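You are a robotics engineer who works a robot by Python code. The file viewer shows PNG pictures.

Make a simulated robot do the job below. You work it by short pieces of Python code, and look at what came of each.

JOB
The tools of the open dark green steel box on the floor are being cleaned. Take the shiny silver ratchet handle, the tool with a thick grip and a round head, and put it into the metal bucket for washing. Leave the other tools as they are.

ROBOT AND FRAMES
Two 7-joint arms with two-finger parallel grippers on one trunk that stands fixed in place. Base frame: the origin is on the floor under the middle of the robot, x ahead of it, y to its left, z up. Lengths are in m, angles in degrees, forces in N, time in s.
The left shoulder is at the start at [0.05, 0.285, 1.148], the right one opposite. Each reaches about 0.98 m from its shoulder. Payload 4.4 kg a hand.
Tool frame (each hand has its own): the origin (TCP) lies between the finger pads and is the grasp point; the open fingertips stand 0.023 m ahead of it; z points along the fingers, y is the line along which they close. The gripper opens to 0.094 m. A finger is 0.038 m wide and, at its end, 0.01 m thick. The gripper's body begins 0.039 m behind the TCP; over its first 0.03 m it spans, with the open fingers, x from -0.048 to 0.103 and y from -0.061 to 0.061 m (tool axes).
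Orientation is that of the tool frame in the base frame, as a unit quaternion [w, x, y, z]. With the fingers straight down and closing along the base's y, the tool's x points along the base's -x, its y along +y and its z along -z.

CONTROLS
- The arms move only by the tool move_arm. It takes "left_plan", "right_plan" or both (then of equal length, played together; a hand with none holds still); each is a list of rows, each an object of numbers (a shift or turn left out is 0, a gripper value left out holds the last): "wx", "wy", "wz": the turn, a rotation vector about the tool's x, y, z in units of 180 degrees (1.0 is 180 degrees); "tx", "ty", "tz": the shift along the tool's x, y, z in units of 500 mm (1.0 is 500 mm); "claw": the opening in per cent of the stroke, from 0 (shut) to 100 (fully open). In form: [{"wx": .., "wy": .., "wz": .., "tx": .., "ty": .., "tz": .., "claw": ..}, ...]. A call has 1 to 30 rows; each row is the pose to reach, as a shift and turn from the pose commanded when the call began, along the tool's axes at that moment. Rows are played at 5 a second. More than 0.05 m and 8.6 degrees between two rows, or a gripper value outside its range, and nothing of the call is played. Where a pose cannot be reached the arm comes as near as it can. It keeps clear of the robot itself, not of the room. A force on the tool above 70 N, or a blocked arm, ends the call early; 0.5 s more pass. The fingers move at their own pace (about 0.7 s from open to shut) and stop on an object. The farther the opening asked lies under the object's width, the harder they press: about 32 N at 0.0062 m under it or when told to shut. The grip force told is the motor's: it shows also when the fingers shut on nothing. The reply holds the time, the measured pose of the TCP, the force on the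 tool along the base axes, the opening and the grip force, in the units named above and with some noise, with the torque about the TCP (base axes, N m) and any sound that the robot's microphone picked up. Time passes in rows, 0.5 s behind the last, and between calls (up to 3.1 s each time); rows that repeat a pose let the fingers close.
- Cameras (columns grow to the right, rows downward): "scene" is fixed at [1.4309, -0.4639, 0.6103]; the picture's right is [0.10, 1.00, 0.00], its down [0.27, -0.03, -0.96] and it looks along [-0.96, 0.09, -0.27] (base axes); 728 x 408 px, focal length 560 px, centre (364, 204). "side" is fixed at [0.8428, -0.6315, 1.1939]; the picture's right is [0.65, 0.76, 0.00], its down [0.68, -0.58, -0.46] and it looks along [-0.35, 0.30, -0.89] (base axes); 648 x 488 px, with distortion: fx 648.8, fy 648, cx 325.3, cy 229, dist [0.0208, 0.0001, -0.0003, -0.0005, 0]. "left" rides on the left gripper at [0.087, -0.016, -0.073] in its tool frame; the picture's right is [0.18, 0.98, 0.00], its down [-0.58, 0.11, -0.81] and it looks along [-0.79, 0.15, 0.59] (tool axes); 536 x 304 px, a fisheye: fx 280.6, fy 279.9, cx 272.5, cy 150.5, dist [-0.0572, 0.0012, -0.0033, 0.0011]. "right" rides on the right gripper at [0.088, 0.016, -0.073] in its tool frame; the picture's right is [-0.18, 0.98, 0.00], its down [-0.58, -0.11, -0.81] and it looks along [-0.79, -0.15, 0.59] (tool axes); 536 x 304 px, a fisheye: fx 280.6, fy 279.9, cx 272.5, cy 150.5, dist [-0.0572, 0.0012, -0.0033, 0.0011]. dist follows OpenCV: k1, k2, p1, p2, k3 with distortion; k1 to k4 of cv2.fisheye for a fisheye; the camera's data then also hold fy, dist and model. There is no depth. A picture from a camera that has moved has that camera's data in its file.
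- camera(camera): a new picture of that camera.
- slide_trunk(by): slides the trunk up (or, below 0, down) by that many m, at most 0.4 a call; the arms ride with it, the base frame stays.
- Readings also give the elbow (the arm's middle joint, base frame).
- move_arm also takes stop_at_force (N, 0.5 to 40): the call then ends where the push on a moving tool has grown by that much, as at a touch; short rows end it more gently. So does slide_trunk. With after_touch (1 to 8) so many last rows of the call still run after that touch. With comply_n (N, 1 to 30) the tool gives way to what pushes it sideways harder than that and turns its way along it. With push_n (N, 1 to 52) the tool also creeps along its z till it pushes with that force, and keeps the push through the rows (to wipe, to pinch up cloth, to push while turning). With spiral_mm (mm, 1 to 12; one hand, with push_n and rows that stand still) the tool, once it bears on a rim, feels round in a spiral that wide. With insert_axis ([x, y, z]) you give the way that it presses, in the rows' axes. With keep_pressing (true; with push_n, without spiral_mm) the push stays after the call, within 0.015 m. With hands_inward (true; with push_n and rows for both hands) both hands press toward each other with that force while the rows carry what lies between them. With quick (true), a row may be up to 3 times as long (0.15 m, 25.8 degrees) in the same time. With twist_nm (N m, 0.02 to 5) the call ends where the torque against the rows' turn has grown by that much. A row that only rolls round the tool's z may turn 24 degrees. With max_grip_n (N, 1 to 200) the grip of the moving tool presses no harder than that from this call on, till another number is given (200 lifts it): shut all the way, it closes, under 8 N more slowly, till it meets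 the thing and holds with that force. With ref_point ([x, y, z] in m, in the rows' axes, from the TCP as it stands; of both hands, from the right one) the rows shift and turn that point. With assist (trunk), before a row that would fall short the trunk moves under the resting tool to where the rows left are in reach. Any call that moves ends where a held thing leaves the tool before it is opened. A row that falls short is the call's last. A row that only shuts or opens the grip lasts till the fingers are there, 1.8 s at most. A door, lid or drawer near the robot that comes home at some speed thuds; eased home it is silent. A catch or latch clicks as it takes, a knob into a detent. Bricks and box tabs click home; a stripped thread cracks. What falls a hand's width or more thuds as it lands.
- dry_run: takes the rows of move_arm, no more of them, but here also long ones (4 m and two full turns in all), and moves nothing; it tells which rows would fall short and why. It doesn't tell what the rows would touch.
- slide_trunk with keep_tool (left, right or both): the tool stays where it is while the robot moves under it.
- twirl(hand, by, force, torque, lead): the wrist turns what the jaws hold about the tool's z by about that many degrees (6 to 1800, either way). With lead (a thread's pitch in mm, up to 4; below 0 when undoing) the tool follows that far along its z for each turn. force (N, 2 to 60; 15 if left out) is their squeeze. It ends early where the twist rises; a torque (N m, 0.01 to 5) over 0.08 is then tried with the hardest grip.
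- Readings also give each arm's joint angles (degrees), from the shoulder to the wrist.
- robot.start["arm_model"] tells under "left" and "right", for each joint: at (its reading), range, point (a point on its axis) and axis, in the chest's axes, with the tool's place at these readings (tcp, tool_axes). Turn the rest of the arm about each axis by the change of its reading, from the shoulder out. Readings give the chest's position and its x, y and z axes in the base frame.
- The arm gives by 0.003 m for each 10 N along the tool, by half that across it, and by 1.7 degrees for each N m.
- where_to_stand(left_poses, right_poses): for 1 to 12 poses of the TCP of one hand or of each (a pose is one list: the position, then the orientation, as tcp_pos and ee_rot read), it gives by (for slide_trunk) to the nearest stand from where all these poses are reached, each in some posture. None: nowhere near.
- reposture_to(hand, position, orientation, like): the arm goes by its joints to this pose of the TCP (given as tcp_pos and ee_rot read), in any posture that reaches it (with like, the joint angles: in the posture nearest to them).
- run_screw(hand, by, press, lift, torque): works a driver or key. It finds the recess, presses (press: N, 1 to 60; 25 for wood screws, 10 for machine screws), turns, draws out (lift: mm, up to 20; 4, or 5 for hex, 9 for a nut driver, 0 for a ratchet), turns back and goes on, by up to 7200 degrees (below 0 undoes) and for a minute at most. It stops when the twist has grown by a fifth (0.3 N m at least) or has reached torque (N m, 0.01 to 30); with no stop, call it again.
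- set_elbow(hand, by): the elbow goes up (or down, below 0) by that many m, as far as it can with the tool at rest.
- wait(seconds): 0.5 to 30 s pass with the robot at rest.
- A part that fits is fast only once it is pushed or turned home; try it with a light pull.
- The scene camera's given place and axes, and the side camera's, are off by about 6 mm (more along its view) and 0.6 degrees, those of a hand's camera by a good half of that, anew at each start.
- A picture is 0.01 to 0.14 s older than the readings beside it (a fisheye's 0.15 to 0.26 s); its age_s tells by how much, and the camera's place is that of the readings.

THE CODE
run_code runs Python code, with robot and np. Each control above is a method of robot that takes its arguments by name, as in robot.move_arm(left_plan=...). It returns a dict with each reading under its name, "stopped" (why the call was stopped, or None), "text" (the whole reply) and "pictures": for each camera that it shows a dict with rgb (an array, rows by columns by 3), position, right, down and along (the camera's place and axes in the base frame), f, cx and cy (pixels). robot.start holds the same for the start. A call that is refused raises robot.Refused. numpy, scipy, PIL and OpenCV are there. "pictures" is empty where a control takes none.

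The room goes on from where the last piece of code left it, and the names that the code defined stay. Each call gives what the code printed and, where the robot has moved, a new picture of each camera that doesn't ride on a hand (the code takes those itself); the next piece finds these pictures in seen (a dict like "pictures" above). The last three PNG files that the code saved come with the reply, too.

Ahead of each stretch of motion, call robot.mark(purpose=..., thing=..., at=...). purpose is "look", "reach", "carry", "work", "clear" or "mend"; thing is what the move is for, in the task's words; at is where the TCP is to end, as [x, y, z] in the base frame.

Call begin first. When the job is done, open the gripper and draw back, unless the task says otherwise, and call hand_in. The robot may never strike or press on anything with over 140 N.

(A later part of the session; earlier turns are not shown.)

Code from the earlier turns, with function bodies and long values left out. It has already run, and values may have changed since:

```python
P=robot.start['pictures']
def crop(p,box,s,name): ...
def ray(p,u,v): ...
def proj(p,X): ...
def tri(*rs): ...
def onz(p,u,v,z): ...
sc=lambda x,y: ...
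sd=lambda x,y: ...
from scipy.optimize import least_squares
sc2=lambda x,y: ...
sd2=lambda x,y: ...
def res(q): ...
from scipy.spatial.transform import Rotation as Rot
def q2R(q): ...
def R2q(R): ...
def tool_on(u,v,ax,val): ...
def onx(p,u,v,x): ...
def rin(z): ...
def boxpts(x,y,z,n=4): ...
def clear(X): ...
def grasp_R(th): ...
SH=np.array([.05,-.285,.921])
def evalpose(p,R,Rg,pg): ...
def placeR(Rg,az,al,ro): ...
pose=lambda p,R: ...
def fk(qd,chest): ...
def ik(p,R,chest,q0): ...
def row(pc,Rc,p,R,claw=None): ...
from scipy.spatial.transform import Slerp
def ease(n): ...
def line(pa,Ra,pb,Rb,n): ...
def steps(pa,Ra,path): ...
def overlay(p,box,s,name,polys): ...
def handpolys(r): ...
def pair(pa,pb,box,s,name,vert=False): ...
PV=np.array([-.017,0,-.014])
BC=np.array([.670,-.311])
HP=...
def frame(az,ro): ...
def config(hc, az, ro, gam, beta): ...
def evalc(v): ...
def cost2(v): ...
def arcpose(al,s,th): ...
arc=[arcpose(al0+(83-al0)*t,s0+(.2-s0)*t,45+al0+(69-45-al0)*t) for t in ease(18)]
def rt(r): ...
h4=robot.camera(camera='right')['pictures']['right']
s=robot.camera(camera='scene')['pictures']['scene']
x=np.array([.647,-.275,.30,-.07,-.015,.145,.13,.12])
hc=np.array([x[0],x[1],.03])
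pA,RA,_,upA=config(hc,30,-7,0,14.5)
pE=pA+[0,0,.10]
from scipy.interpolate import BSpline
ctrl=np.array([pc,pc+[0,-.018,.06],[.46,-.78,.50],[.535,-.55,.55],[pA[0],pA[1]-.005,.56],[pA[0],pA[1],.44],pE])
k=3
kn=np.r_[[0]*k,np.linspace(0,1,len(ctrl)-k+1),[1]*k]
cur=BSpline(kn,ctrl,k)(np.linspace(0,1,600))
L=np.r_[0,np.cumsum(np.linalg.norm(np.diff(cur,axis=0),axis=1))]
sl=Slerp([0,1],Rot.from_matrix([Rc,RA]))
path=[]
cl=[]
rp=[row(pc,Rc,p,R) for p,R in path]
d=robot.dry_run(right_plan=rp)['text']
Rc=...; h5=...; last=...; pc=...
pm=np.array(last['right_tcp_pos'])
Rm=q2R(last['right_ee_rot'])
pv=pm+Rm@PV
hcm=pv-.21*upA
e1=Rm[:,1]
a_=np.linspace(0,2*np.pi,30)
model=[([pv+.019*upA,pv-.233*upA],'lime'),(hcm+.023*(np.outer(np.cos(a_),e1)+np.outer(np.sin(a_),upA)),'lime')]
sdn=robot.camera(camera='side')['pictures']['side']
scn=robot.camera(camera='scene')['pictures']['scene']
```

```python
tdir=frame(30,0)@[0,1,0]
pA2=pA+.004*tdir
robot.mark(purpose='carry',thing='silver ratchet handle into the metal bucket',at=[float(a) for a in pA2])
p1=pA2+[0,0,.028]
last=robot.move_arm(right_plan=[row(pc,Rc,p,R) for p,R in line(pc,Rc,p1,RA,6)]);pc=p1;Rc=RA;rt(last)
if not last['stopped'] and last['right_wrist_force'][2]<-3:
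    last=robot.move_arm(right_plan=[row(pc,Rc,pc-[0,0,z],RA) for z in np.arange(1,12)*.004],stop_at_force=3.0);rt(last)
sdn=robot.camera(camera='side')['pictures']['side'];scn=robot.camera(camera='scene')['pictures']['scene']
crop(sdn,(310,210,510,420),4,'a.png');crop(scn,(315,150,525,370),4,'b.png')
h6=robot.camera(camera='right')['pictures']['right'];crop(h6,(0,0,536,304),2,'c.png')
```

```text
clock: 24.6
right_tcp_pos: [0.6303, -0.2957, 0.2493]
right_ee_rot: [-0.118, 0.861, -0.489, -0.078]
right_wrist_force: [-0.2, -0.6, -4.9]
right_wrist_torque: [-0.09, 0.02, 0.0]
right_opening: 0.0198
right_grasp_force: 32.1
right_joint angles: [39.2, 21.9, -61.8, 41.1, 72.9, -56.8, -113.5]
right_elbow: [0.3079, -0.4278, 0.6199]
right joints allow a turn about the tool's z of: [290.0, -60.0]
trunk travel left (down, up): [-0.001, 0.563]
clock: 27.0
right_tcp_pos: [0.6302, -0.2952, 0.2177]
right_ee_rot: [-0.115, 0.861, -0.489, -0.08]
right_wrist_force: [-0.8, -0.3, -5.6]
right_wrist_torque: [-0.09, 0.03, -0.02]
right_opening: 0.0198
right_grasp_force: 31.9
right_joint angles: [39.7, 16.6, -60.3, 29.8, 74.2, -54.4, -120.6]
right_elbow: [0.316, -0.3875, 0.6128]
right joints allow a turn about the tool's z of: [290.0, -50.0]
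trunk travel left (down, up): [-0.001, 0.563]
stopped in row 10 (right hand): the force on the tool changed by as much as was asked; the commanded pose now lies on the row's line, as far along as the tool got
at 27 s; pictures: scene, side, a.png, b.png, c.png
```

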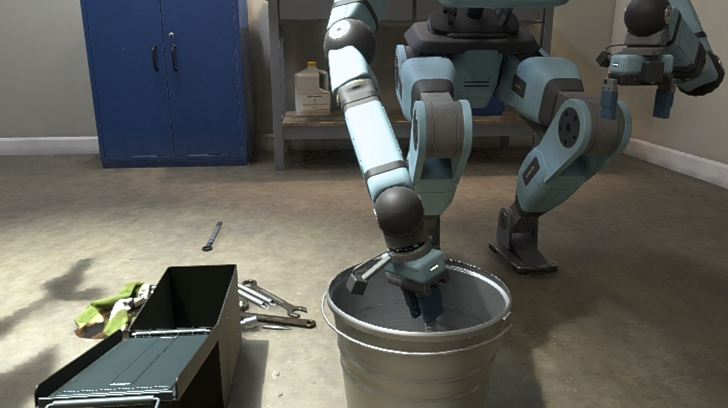

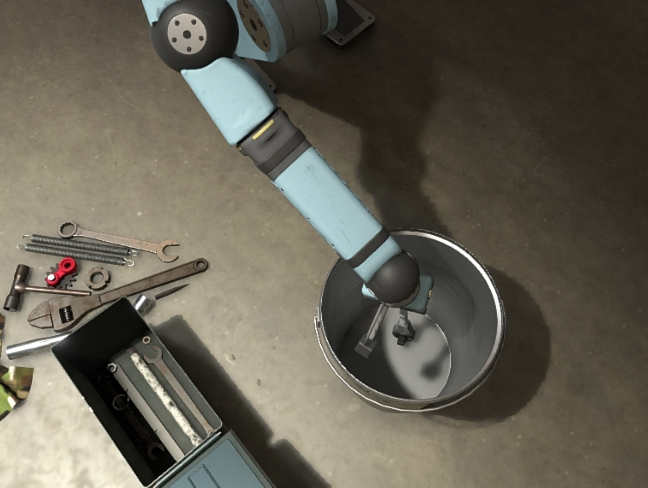

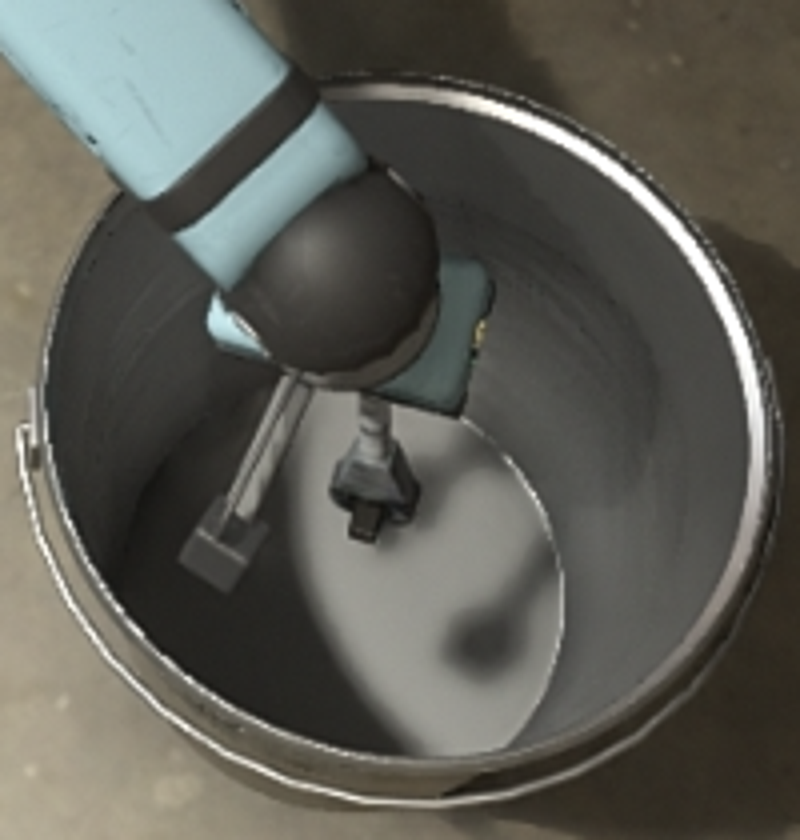

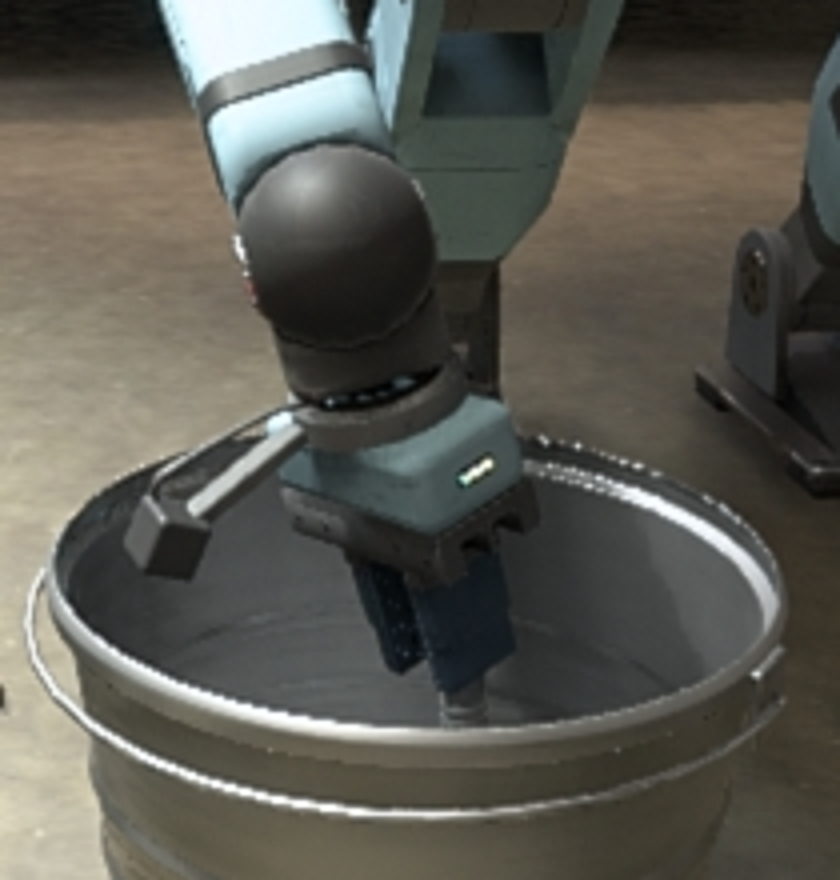

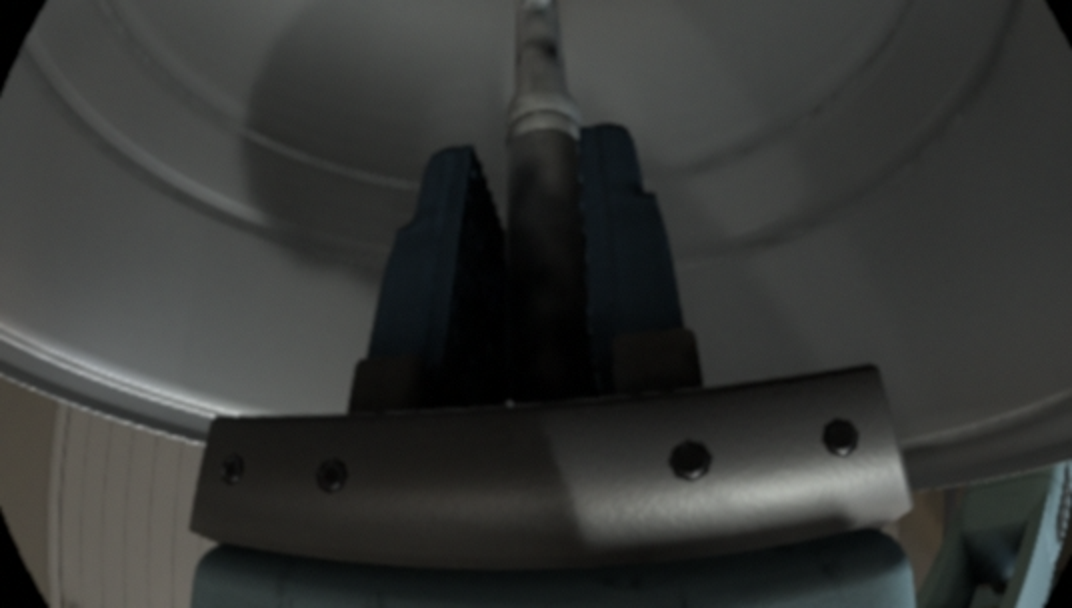

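```python
pc=np.array([pA2[0],pA2[1],last['right_tcp_pos'][2]]);Rc=RA
pv=pc+Rc@PV
hm=onz(sdn,310+375/4-.5,210+488/4-.5,.027);print(hm,pv,np.linalg.norm(pv-hm))
u0=frame(30,-7).T@(pv-hm);g0=np.degrees(np.arctan2(u0[1],u0[2]));print(u0,g0)
def pivot_rel(ro,g):
    g=np.radians(g)
    return frame(30,ro)@np.array([0,.233*np.sin(g)+.009*(1-np.cos(g)),.233*np.cos(g)+.009*abs(np.sin(g))-.023])+frame(30,0)@np.array([.023*np.radians(ro),0,0])
H0=pv-pivot_rel(-7,g0)-[0,0,.0015]
def leanpose(ro,g,b):
    R=frame(30,ro)@grasp_R(-b);v=H0+pivot_rel(ro,g);up=frame(30,ro)@[0,np.sin(np.radians(g)),np.cos(np.radians(g))]
    return v-R@PV,R,v+.019*up,up
for ro in (-2,-4):
  for g in (12,13,14,15,16):
    for b in (12,16,20):
        p,R,tl,up=leanpose(ro,g,b);a=tl[:2]-BC
        print(ro,g,b,'hand %.3f gap %.3f reach %.3f skew %.0f'%(clear(HP@R.T+p).min(),rin(tl[2])-np.linalg.norm(a)-.01,np.linalg.norm(p-.162*R[:,2]-SH),np.degrees(np.arctan2(a[0]*up[1]-a[1]*up[0],a@up[:2]))))
# inner step of the rim, seen from two hand-camera heights
A5=[(70,0),(150,85),(260,152),(410,198),(700,195),(835,135),(930,50)];A6=[(0,325),(100,372),(205,412),(930,440),(1000,412),(1065,380)]
f=lambda q:[np.linalg.norm(onz(h,a[0]/2-.5,a[1]/2-.5,q[2])[:2]-q[:2])-q[3] for h,A in((h5,A5),(h6,A6)) for a in A]
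s_=least_squares(f,[.67,-.31,.245,.125]);print(s_.x,s_.fun)
```

```text
[ 0.647  -0.2717  0.027 ] [ 0.6228 -0.2843  0.2354] 0.21015009109366364
[-0.0016  0.0011  0.2101] 0.3075172437332297
-2 12 12 hand 0.009 gap 0.019 reach 0.802 skew 5
-2 12 16 hand 0.006 gap 0.019 reach 0.808 skew 5
-2 12 20 hand 0.004 gap 0.019 reach 0.815 skew 5
-2 13 12 hand 0.005 gap 0.015 reach 0.801 skew 4
-2 13 16 hand 0.003 gap 0.015 reach 0.808 skew 4
-2 13 20 hand 0.000 gap 0.015 reach 0.814 skew 4
-2 14 12 hand 0.001 gap 0.010 reach 0.801 skew 4
-2 14 16 hand -0.001 gap 0.010 reach 0.807 skew 4
-2 14 20 hand -0.003 gap 0.010 reach 0.813 skew 4
-2 15 12 hand -0.003 gap 0.006 reach 0.800 skew 3
-2 15 16 hand -0.005 gap 0.006 reach 0.806 skew 3
-2 15 20 hand -0.007 gap 0.006 reach 0.812 skew 3
-2 16 12 hand -0.007 gap 0.001 reach 0.799 skew 3
-2 16 16 hand -0.009 gap 0.001 reach 0.805 skew 3
-2 16 20 hand -0.009 gap 0.001 reach 0.812 skew 3
-4 12 12 hand 0.006 gap 0.018 reach 0.795 skew 9
-4 12 16 hand 0.004 gap 0.018 reach 0.801 skew 9
-4 12 20 hand 0.001 gap 0.018 reach 0.808 skew 9
-4 13 12 hand 0.002 gap 0.013 reach 0.794 skew 8
-4 13 16 hand -0.000 gap 0.013 reach 0.800 skew 8
-4 13 20 hand -0.002 gap 0.013 reach 0.807 skew 8
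-4 14 12 hand -0.002 gap 0.009 reach 0.793 skew 7
-4 14 16 hand -0.004 gap 0.009 reach 0.799 skew 7
-4 14 20 hand -0.006 gap 0.009 reach 0.806 skew 7
-4 15 12 hand -0.005 gap 0.005 reach 0.792 skew 6
-4 15 16 hand -0.008 gap 0.005 reach 0.798 skew 6
-4 15 20 hand -0.010 gap 0.005 reach 0.805 skew 6
-4 16 12 hand -0.009 gap 0.000 reach 0.792 skew 6
-4 16 16 hand -0.009 gap 0.000 reach 0.798 skew 6
-4 16 20 hand -0.006 gap 0.000 reach 0.804 skew 6
[ 0.6653 -0.3103  0.2503  0.1238] [ 0.0132  0.0028 -0.0035 -0.0069 -0.0006  0.0013  0.0057 -0.0104 -0.01
  0.0138  0.0102 -0.0053 -0.0103]
at 27 s; pictures: none, as the robot has not moved
```

```python
path=[leanpose(-7+6*t,g0+(12-g0)*t,14.5-3*t)[:2] for t in ease(8)]
print(steps(pc,Rc,path),[round(clear(HP@R.T+p).min(),3) for p,R in path],path[-1][0])
robot.mark(purpose='carry',thing='silver ratchet handle into the metal bucket',at=[float(a) for a in path[-1][0]])
last=robot.move_arm(right_plan=[row(pc,Rc,p,R) for p,R in path]);rt(last);pc,Rc=path[-1]
sdn=robot.camera(camera='side')['pictures']['side'];scn=robot.camera(camera='scene')['pictures']['scene']
crop(sdn,(310,210,510,420),4,'a.png');crop(scn,(315,150,525,370),4,'b.png')
h7=robot.camera(camera='right')['pictures']['right'];crop(h7,(0,0,536,304),2,'c.png')
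```

```text
[np.float64(0.009510577903437305), np.float64(1.2315805220589198)] [np.float64(0.015), np.float64(0.021), np.float64(0.028), np.float64(0.026), np.float64(0.021), np.float64(0.015), np.float64(0.011), np.float64(0.009)] [ 0.6275 -0.243   0.215 ]
clock: 29.1
right_tcp_pos: [0.6274, -0.2429, 0.2172]
right_ee_rot: [-0.058, 0.863, -0.496, -0.082]
right_wrist_force: [0.7, -1.4, -0.8]
right_wrist_torque: [-0.07, 0.04, -0.01]
right_opening: 0.0197
right_grasp_force: 32.1
right_joint angles: [41.4, 11.6, -64.4, 28.4, 67.8, -57.2, -110.7]
right_elbow: [0.3319, -0.3535, 0.6167]
right joints allow a turn about the tool's z of: [290.0, -60.0]
trunk travel left (down, up): [-0.001, 0.563]
at 29 s; pictures: scene, side, a.png, b.png, c.png
```

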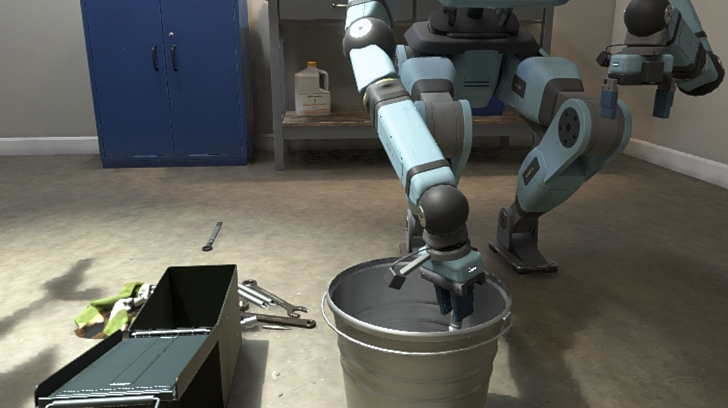

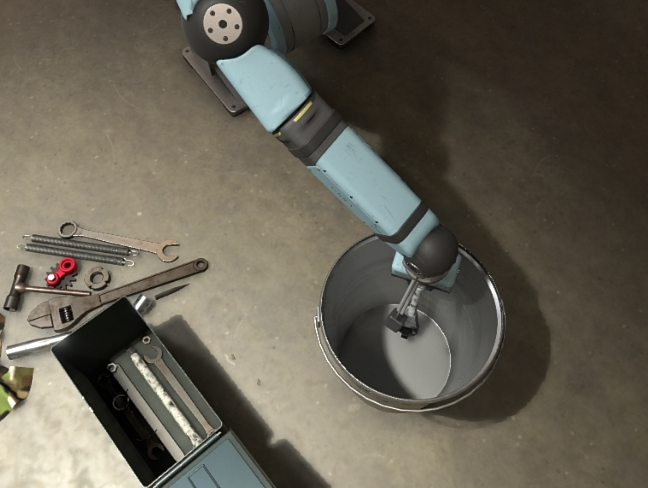

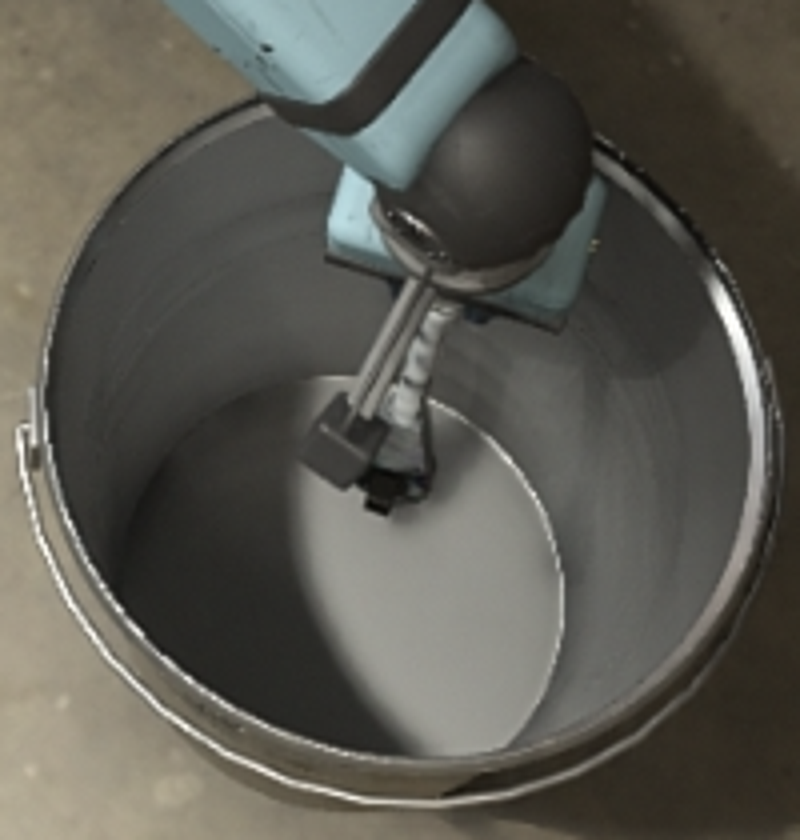

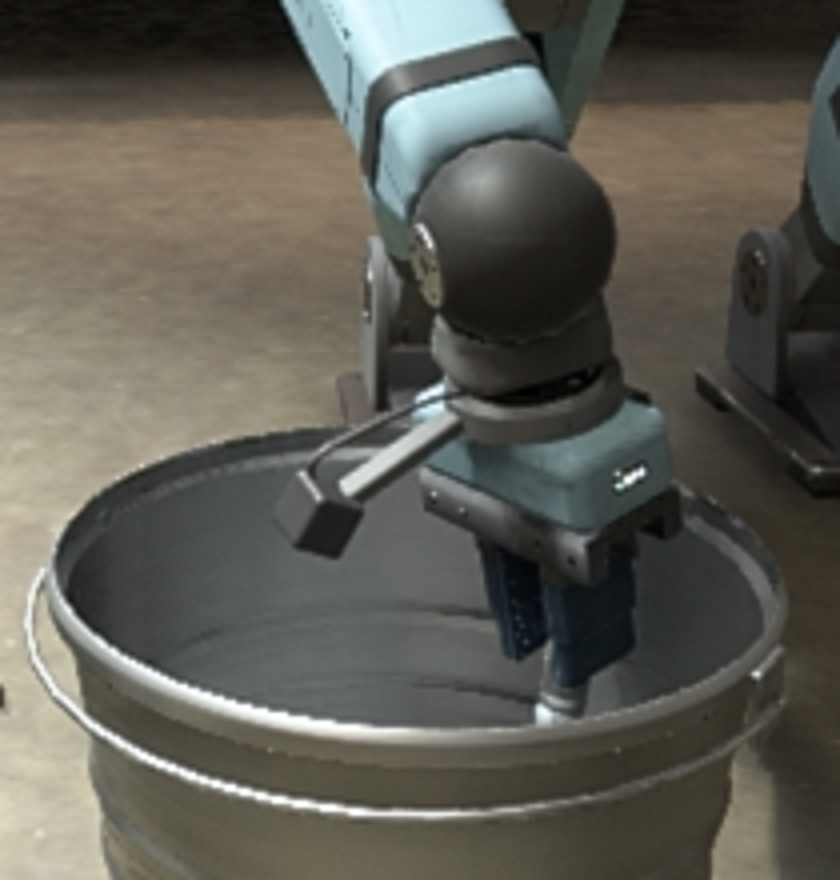

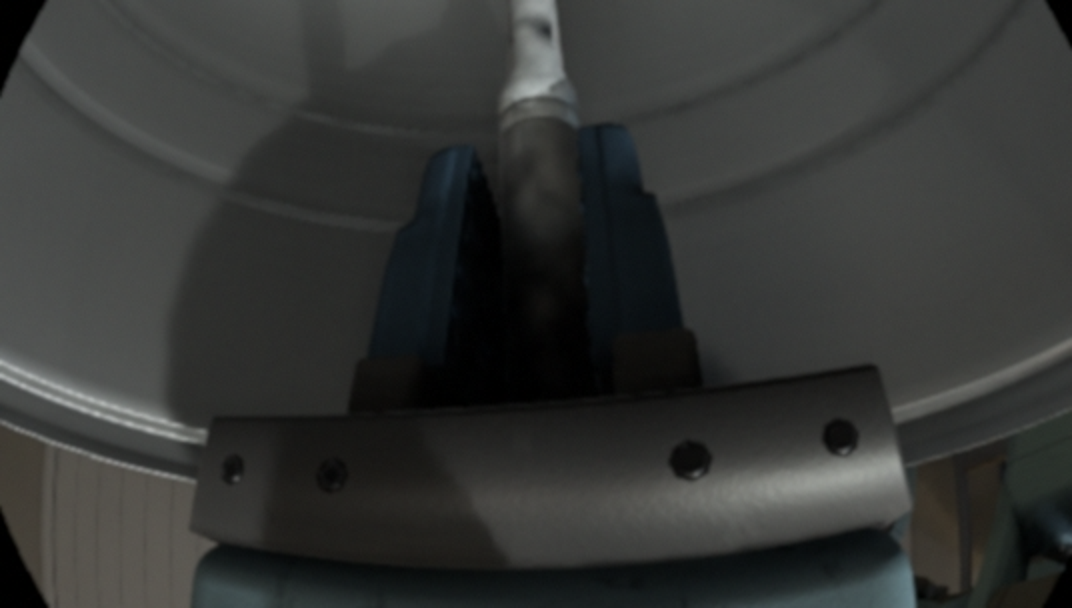

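```python
pe=np.array([.55,-.31,.44])
ctrl=np.array([pc,pc-.02*tdir+[0,0,.06],pc-.03*tdir+[0,0,.17],pe])
bez=lambda t:(1-t)**3*ctrl[0]+3*t*(1-t)**2*ctrl[1]+3*t*t*(1-t)*ctrl[2]+t**3*ctrl[3]
path=[(bez(t),Rc) for t in ease(12)]
print(steps(pc,Rc,path),[round(float(clear(HP@R.T+p).min()),3) for p,R in path])
rp=[dict(claw=40)]+[row(pc,Rc,p,R,40 if p[2]<.3 else 100) for p,R in path]
robot.mark(purpose='clear',thing='silver ratchet handle',at=[float(a) for a in pe])
last=robot.move_arm(right_plan=rp);rt(last);pc=pe
sdn=robot.camera(camera='side')['pictures']['side'];scn=robot.camera(camera='scene')['pictures']['scene']
crop(sdn,(310,210,510,420),4,'a.png');crop(scn,(315,150,525,370),4,'b.png')
hl=robot.camera(camera='left')['pictures']['left'];crop(hl,(0,0,200,160),5,'c.png')
```

```text
[np.float64(0.033057960789129696), 0] [0.012, 0.016, 0.021, 0.027, 0.035, 0.058, 0.084, 0.107, 0.124, 0.139, 0.149, 0.152]
clock: 33.2
right_tcp_pos: [0.5497, -0.3104, 0.4385]
right_ee_rot: [-0.057, 0.863, -0.496, -0.081]
right_wrist_force: [-0.2, 0.3, 0.4]
right_wrist_torque: [0.01, -0.02, 0.02]
right_opening: 0.0937
right_grasp_force: 0.0
right_joint angles: [38.9, 45.4, -62.0, 89.9, 67.5, -76.2, -83.5]
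right_elbow: [0.2502, -0.5734, 0.6886]
right joints allow a turn about the tool's z of: [280.0, -90.0]
trunk travel left (down, up): [-0.001, 0.563]
at 33 s; pictures: scene, side, a.png, b.png, c.png
```

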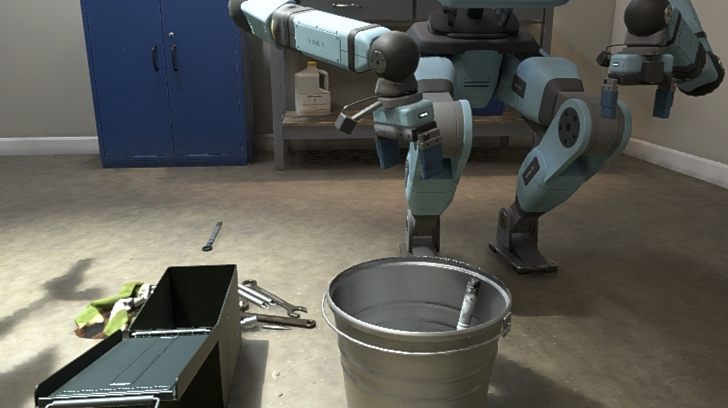

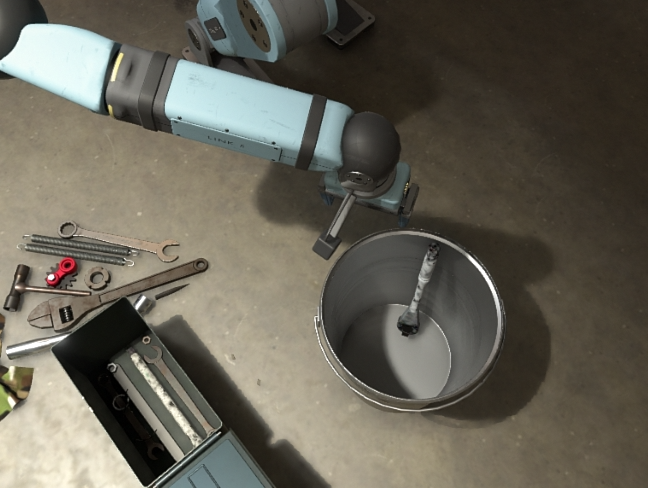

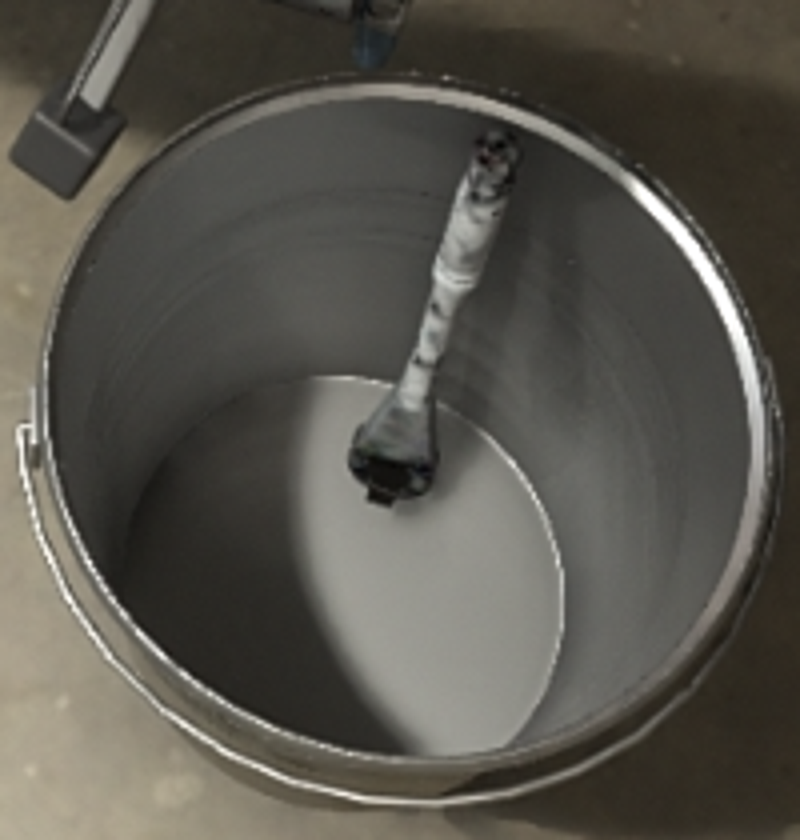

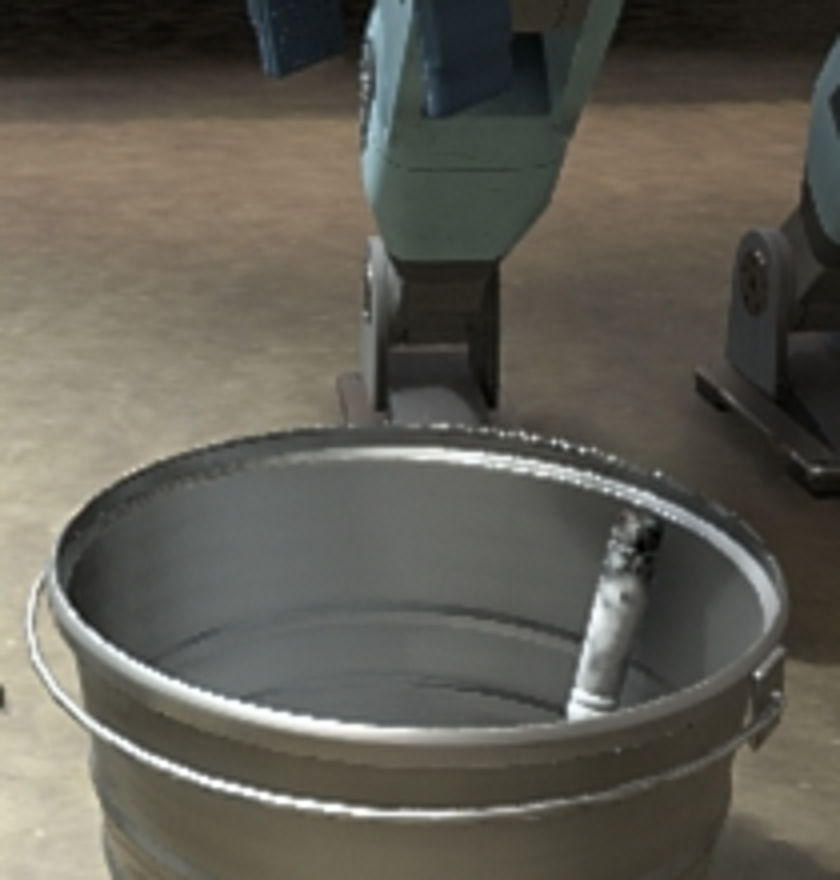

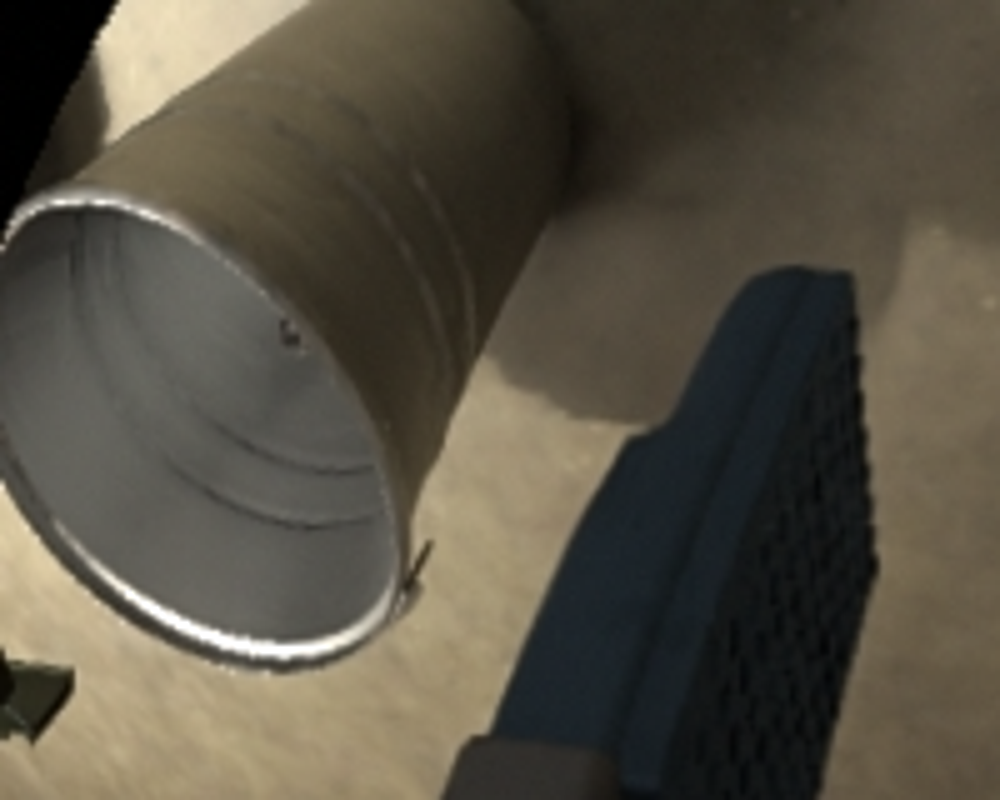

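```python
w=robot.wait(seconds=1.0);rt(w)
s2=robot.camera(camera='side')['pictures']['side'];c2=robot.camera(camera='scene')['pictures']['scene']
pair(sdn,s2,(370,225,470,350),6,'a.png')
pair(P['side'],s2,(0,200,290,488),2.5,'b.png')
pair(P['scene'],c2,(20,210,540,408),2.2,'c.png',True)
```

```text
clock: 34.2
right_tcp_pos: [0.5498, -0.3103, 0.4385]
right_ee_rot: [-0.057, 0.863, -0.496, -0.081]
right_wrist_force: [-0.1, 0.1, 0.8]
right_mean force: [0.13, 0.26, 0.31]
right_wrist_torque: [0.0, 0.01, 0.0]
right_opening: 0.0937
right_grasp_force: 0.0
right_joint angles: [38.9, 45.4, -62.0, 89.9, 67.5, -76.2, -83.5]
right_elbow: [0.2502, -0.5734, 0.6886]
trunk travel left (down, up): [-0.001, 0.563]
at 34 s; pictures: scene, side, a.png, b.png, c.png
```

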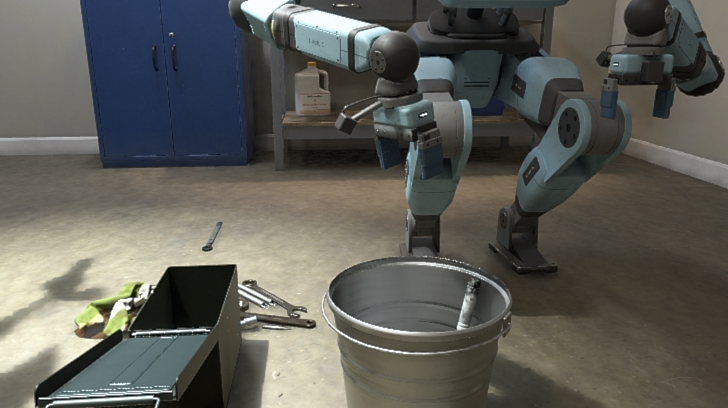

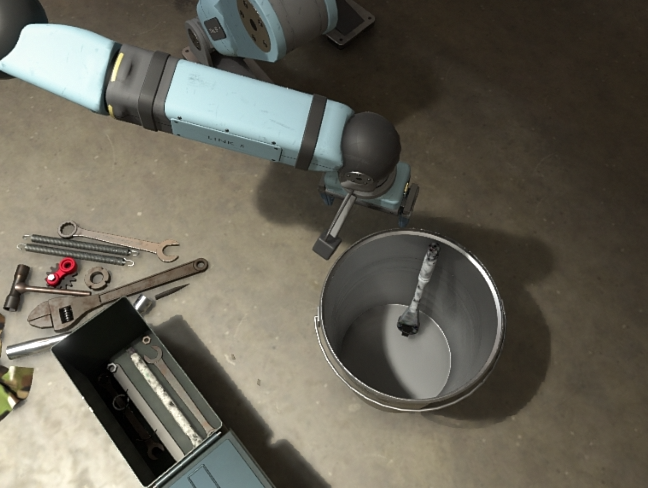

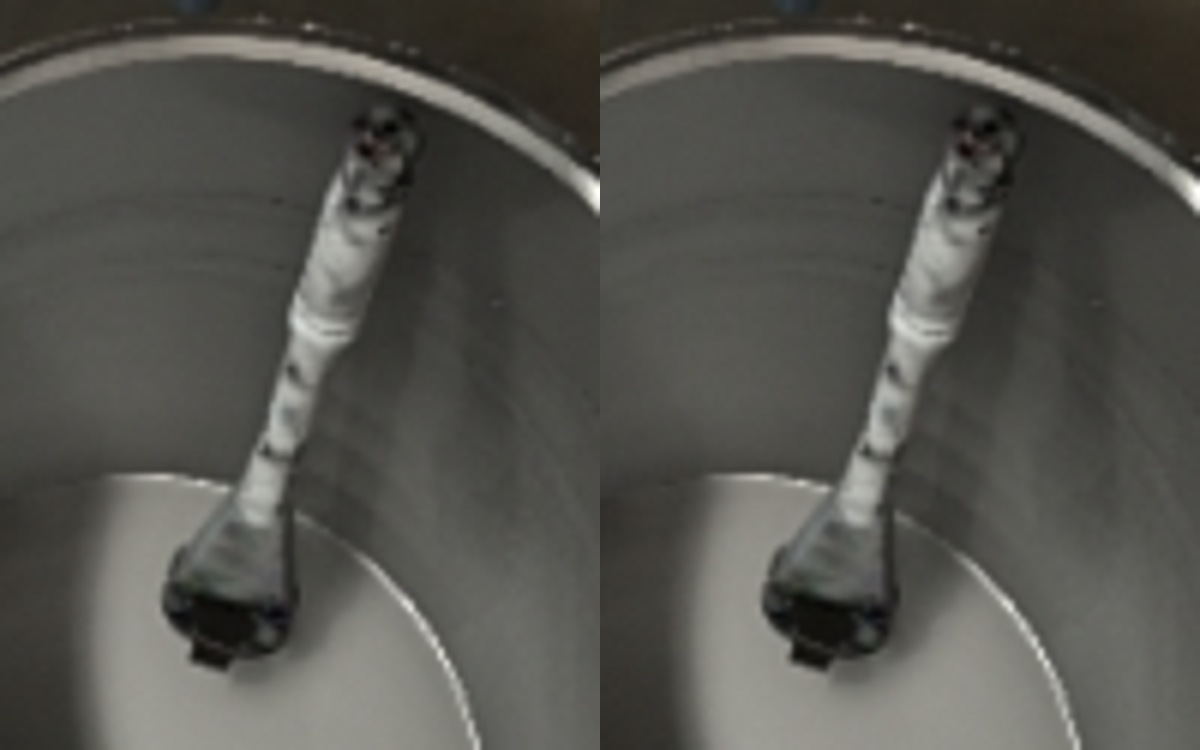

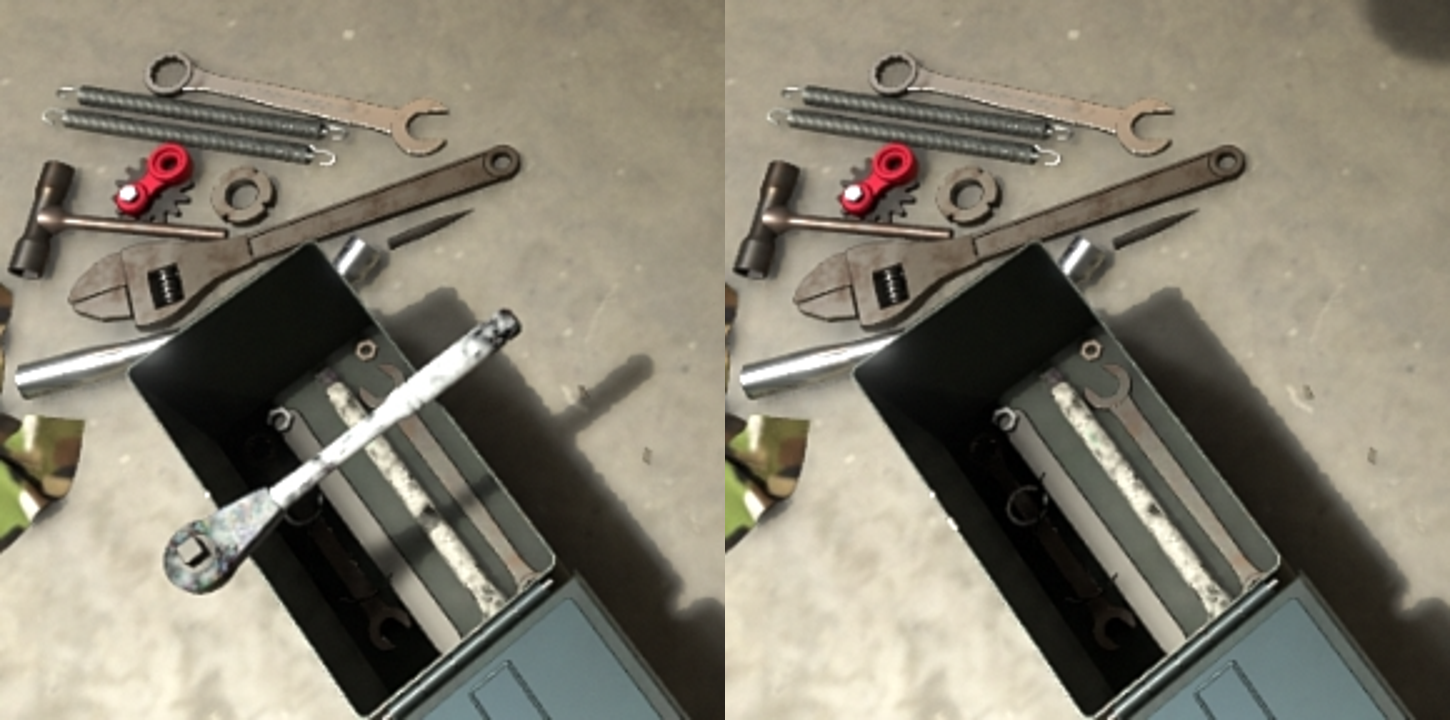

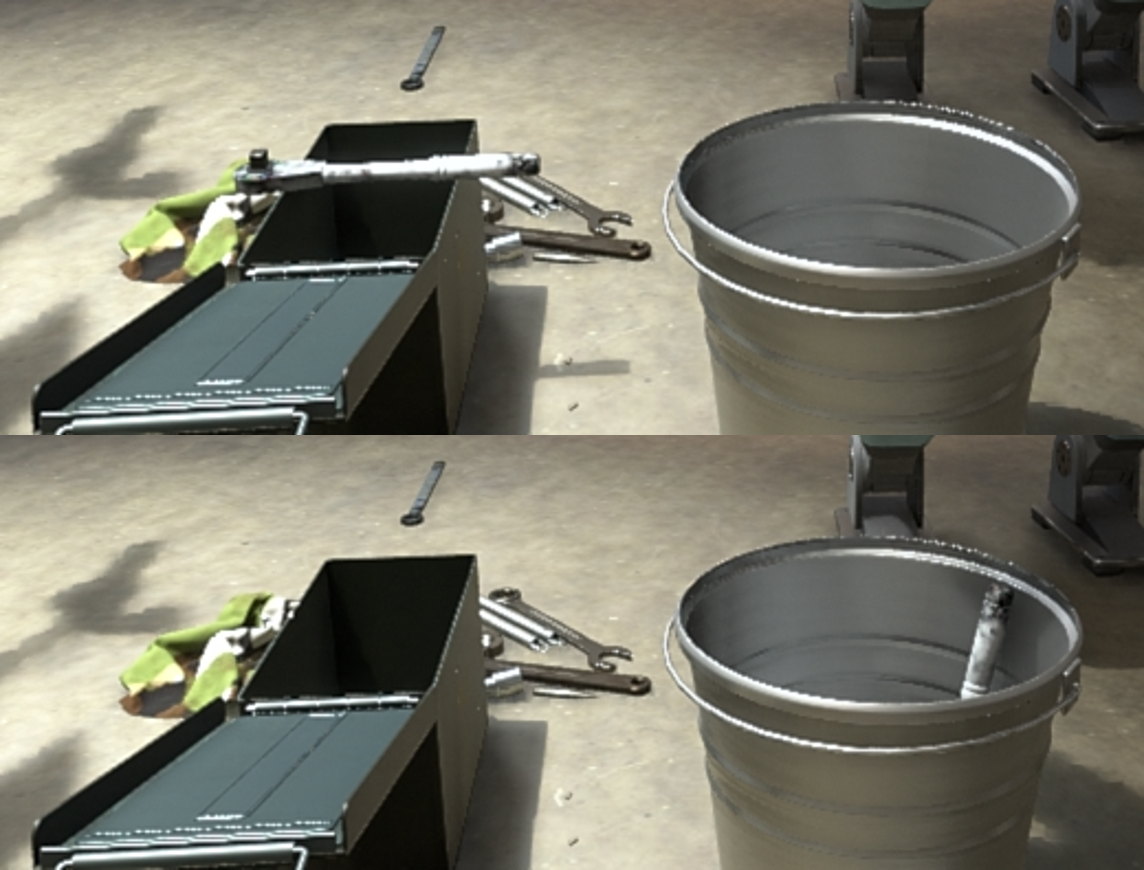

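Request:
hand_in()

```text
Handed in.
```

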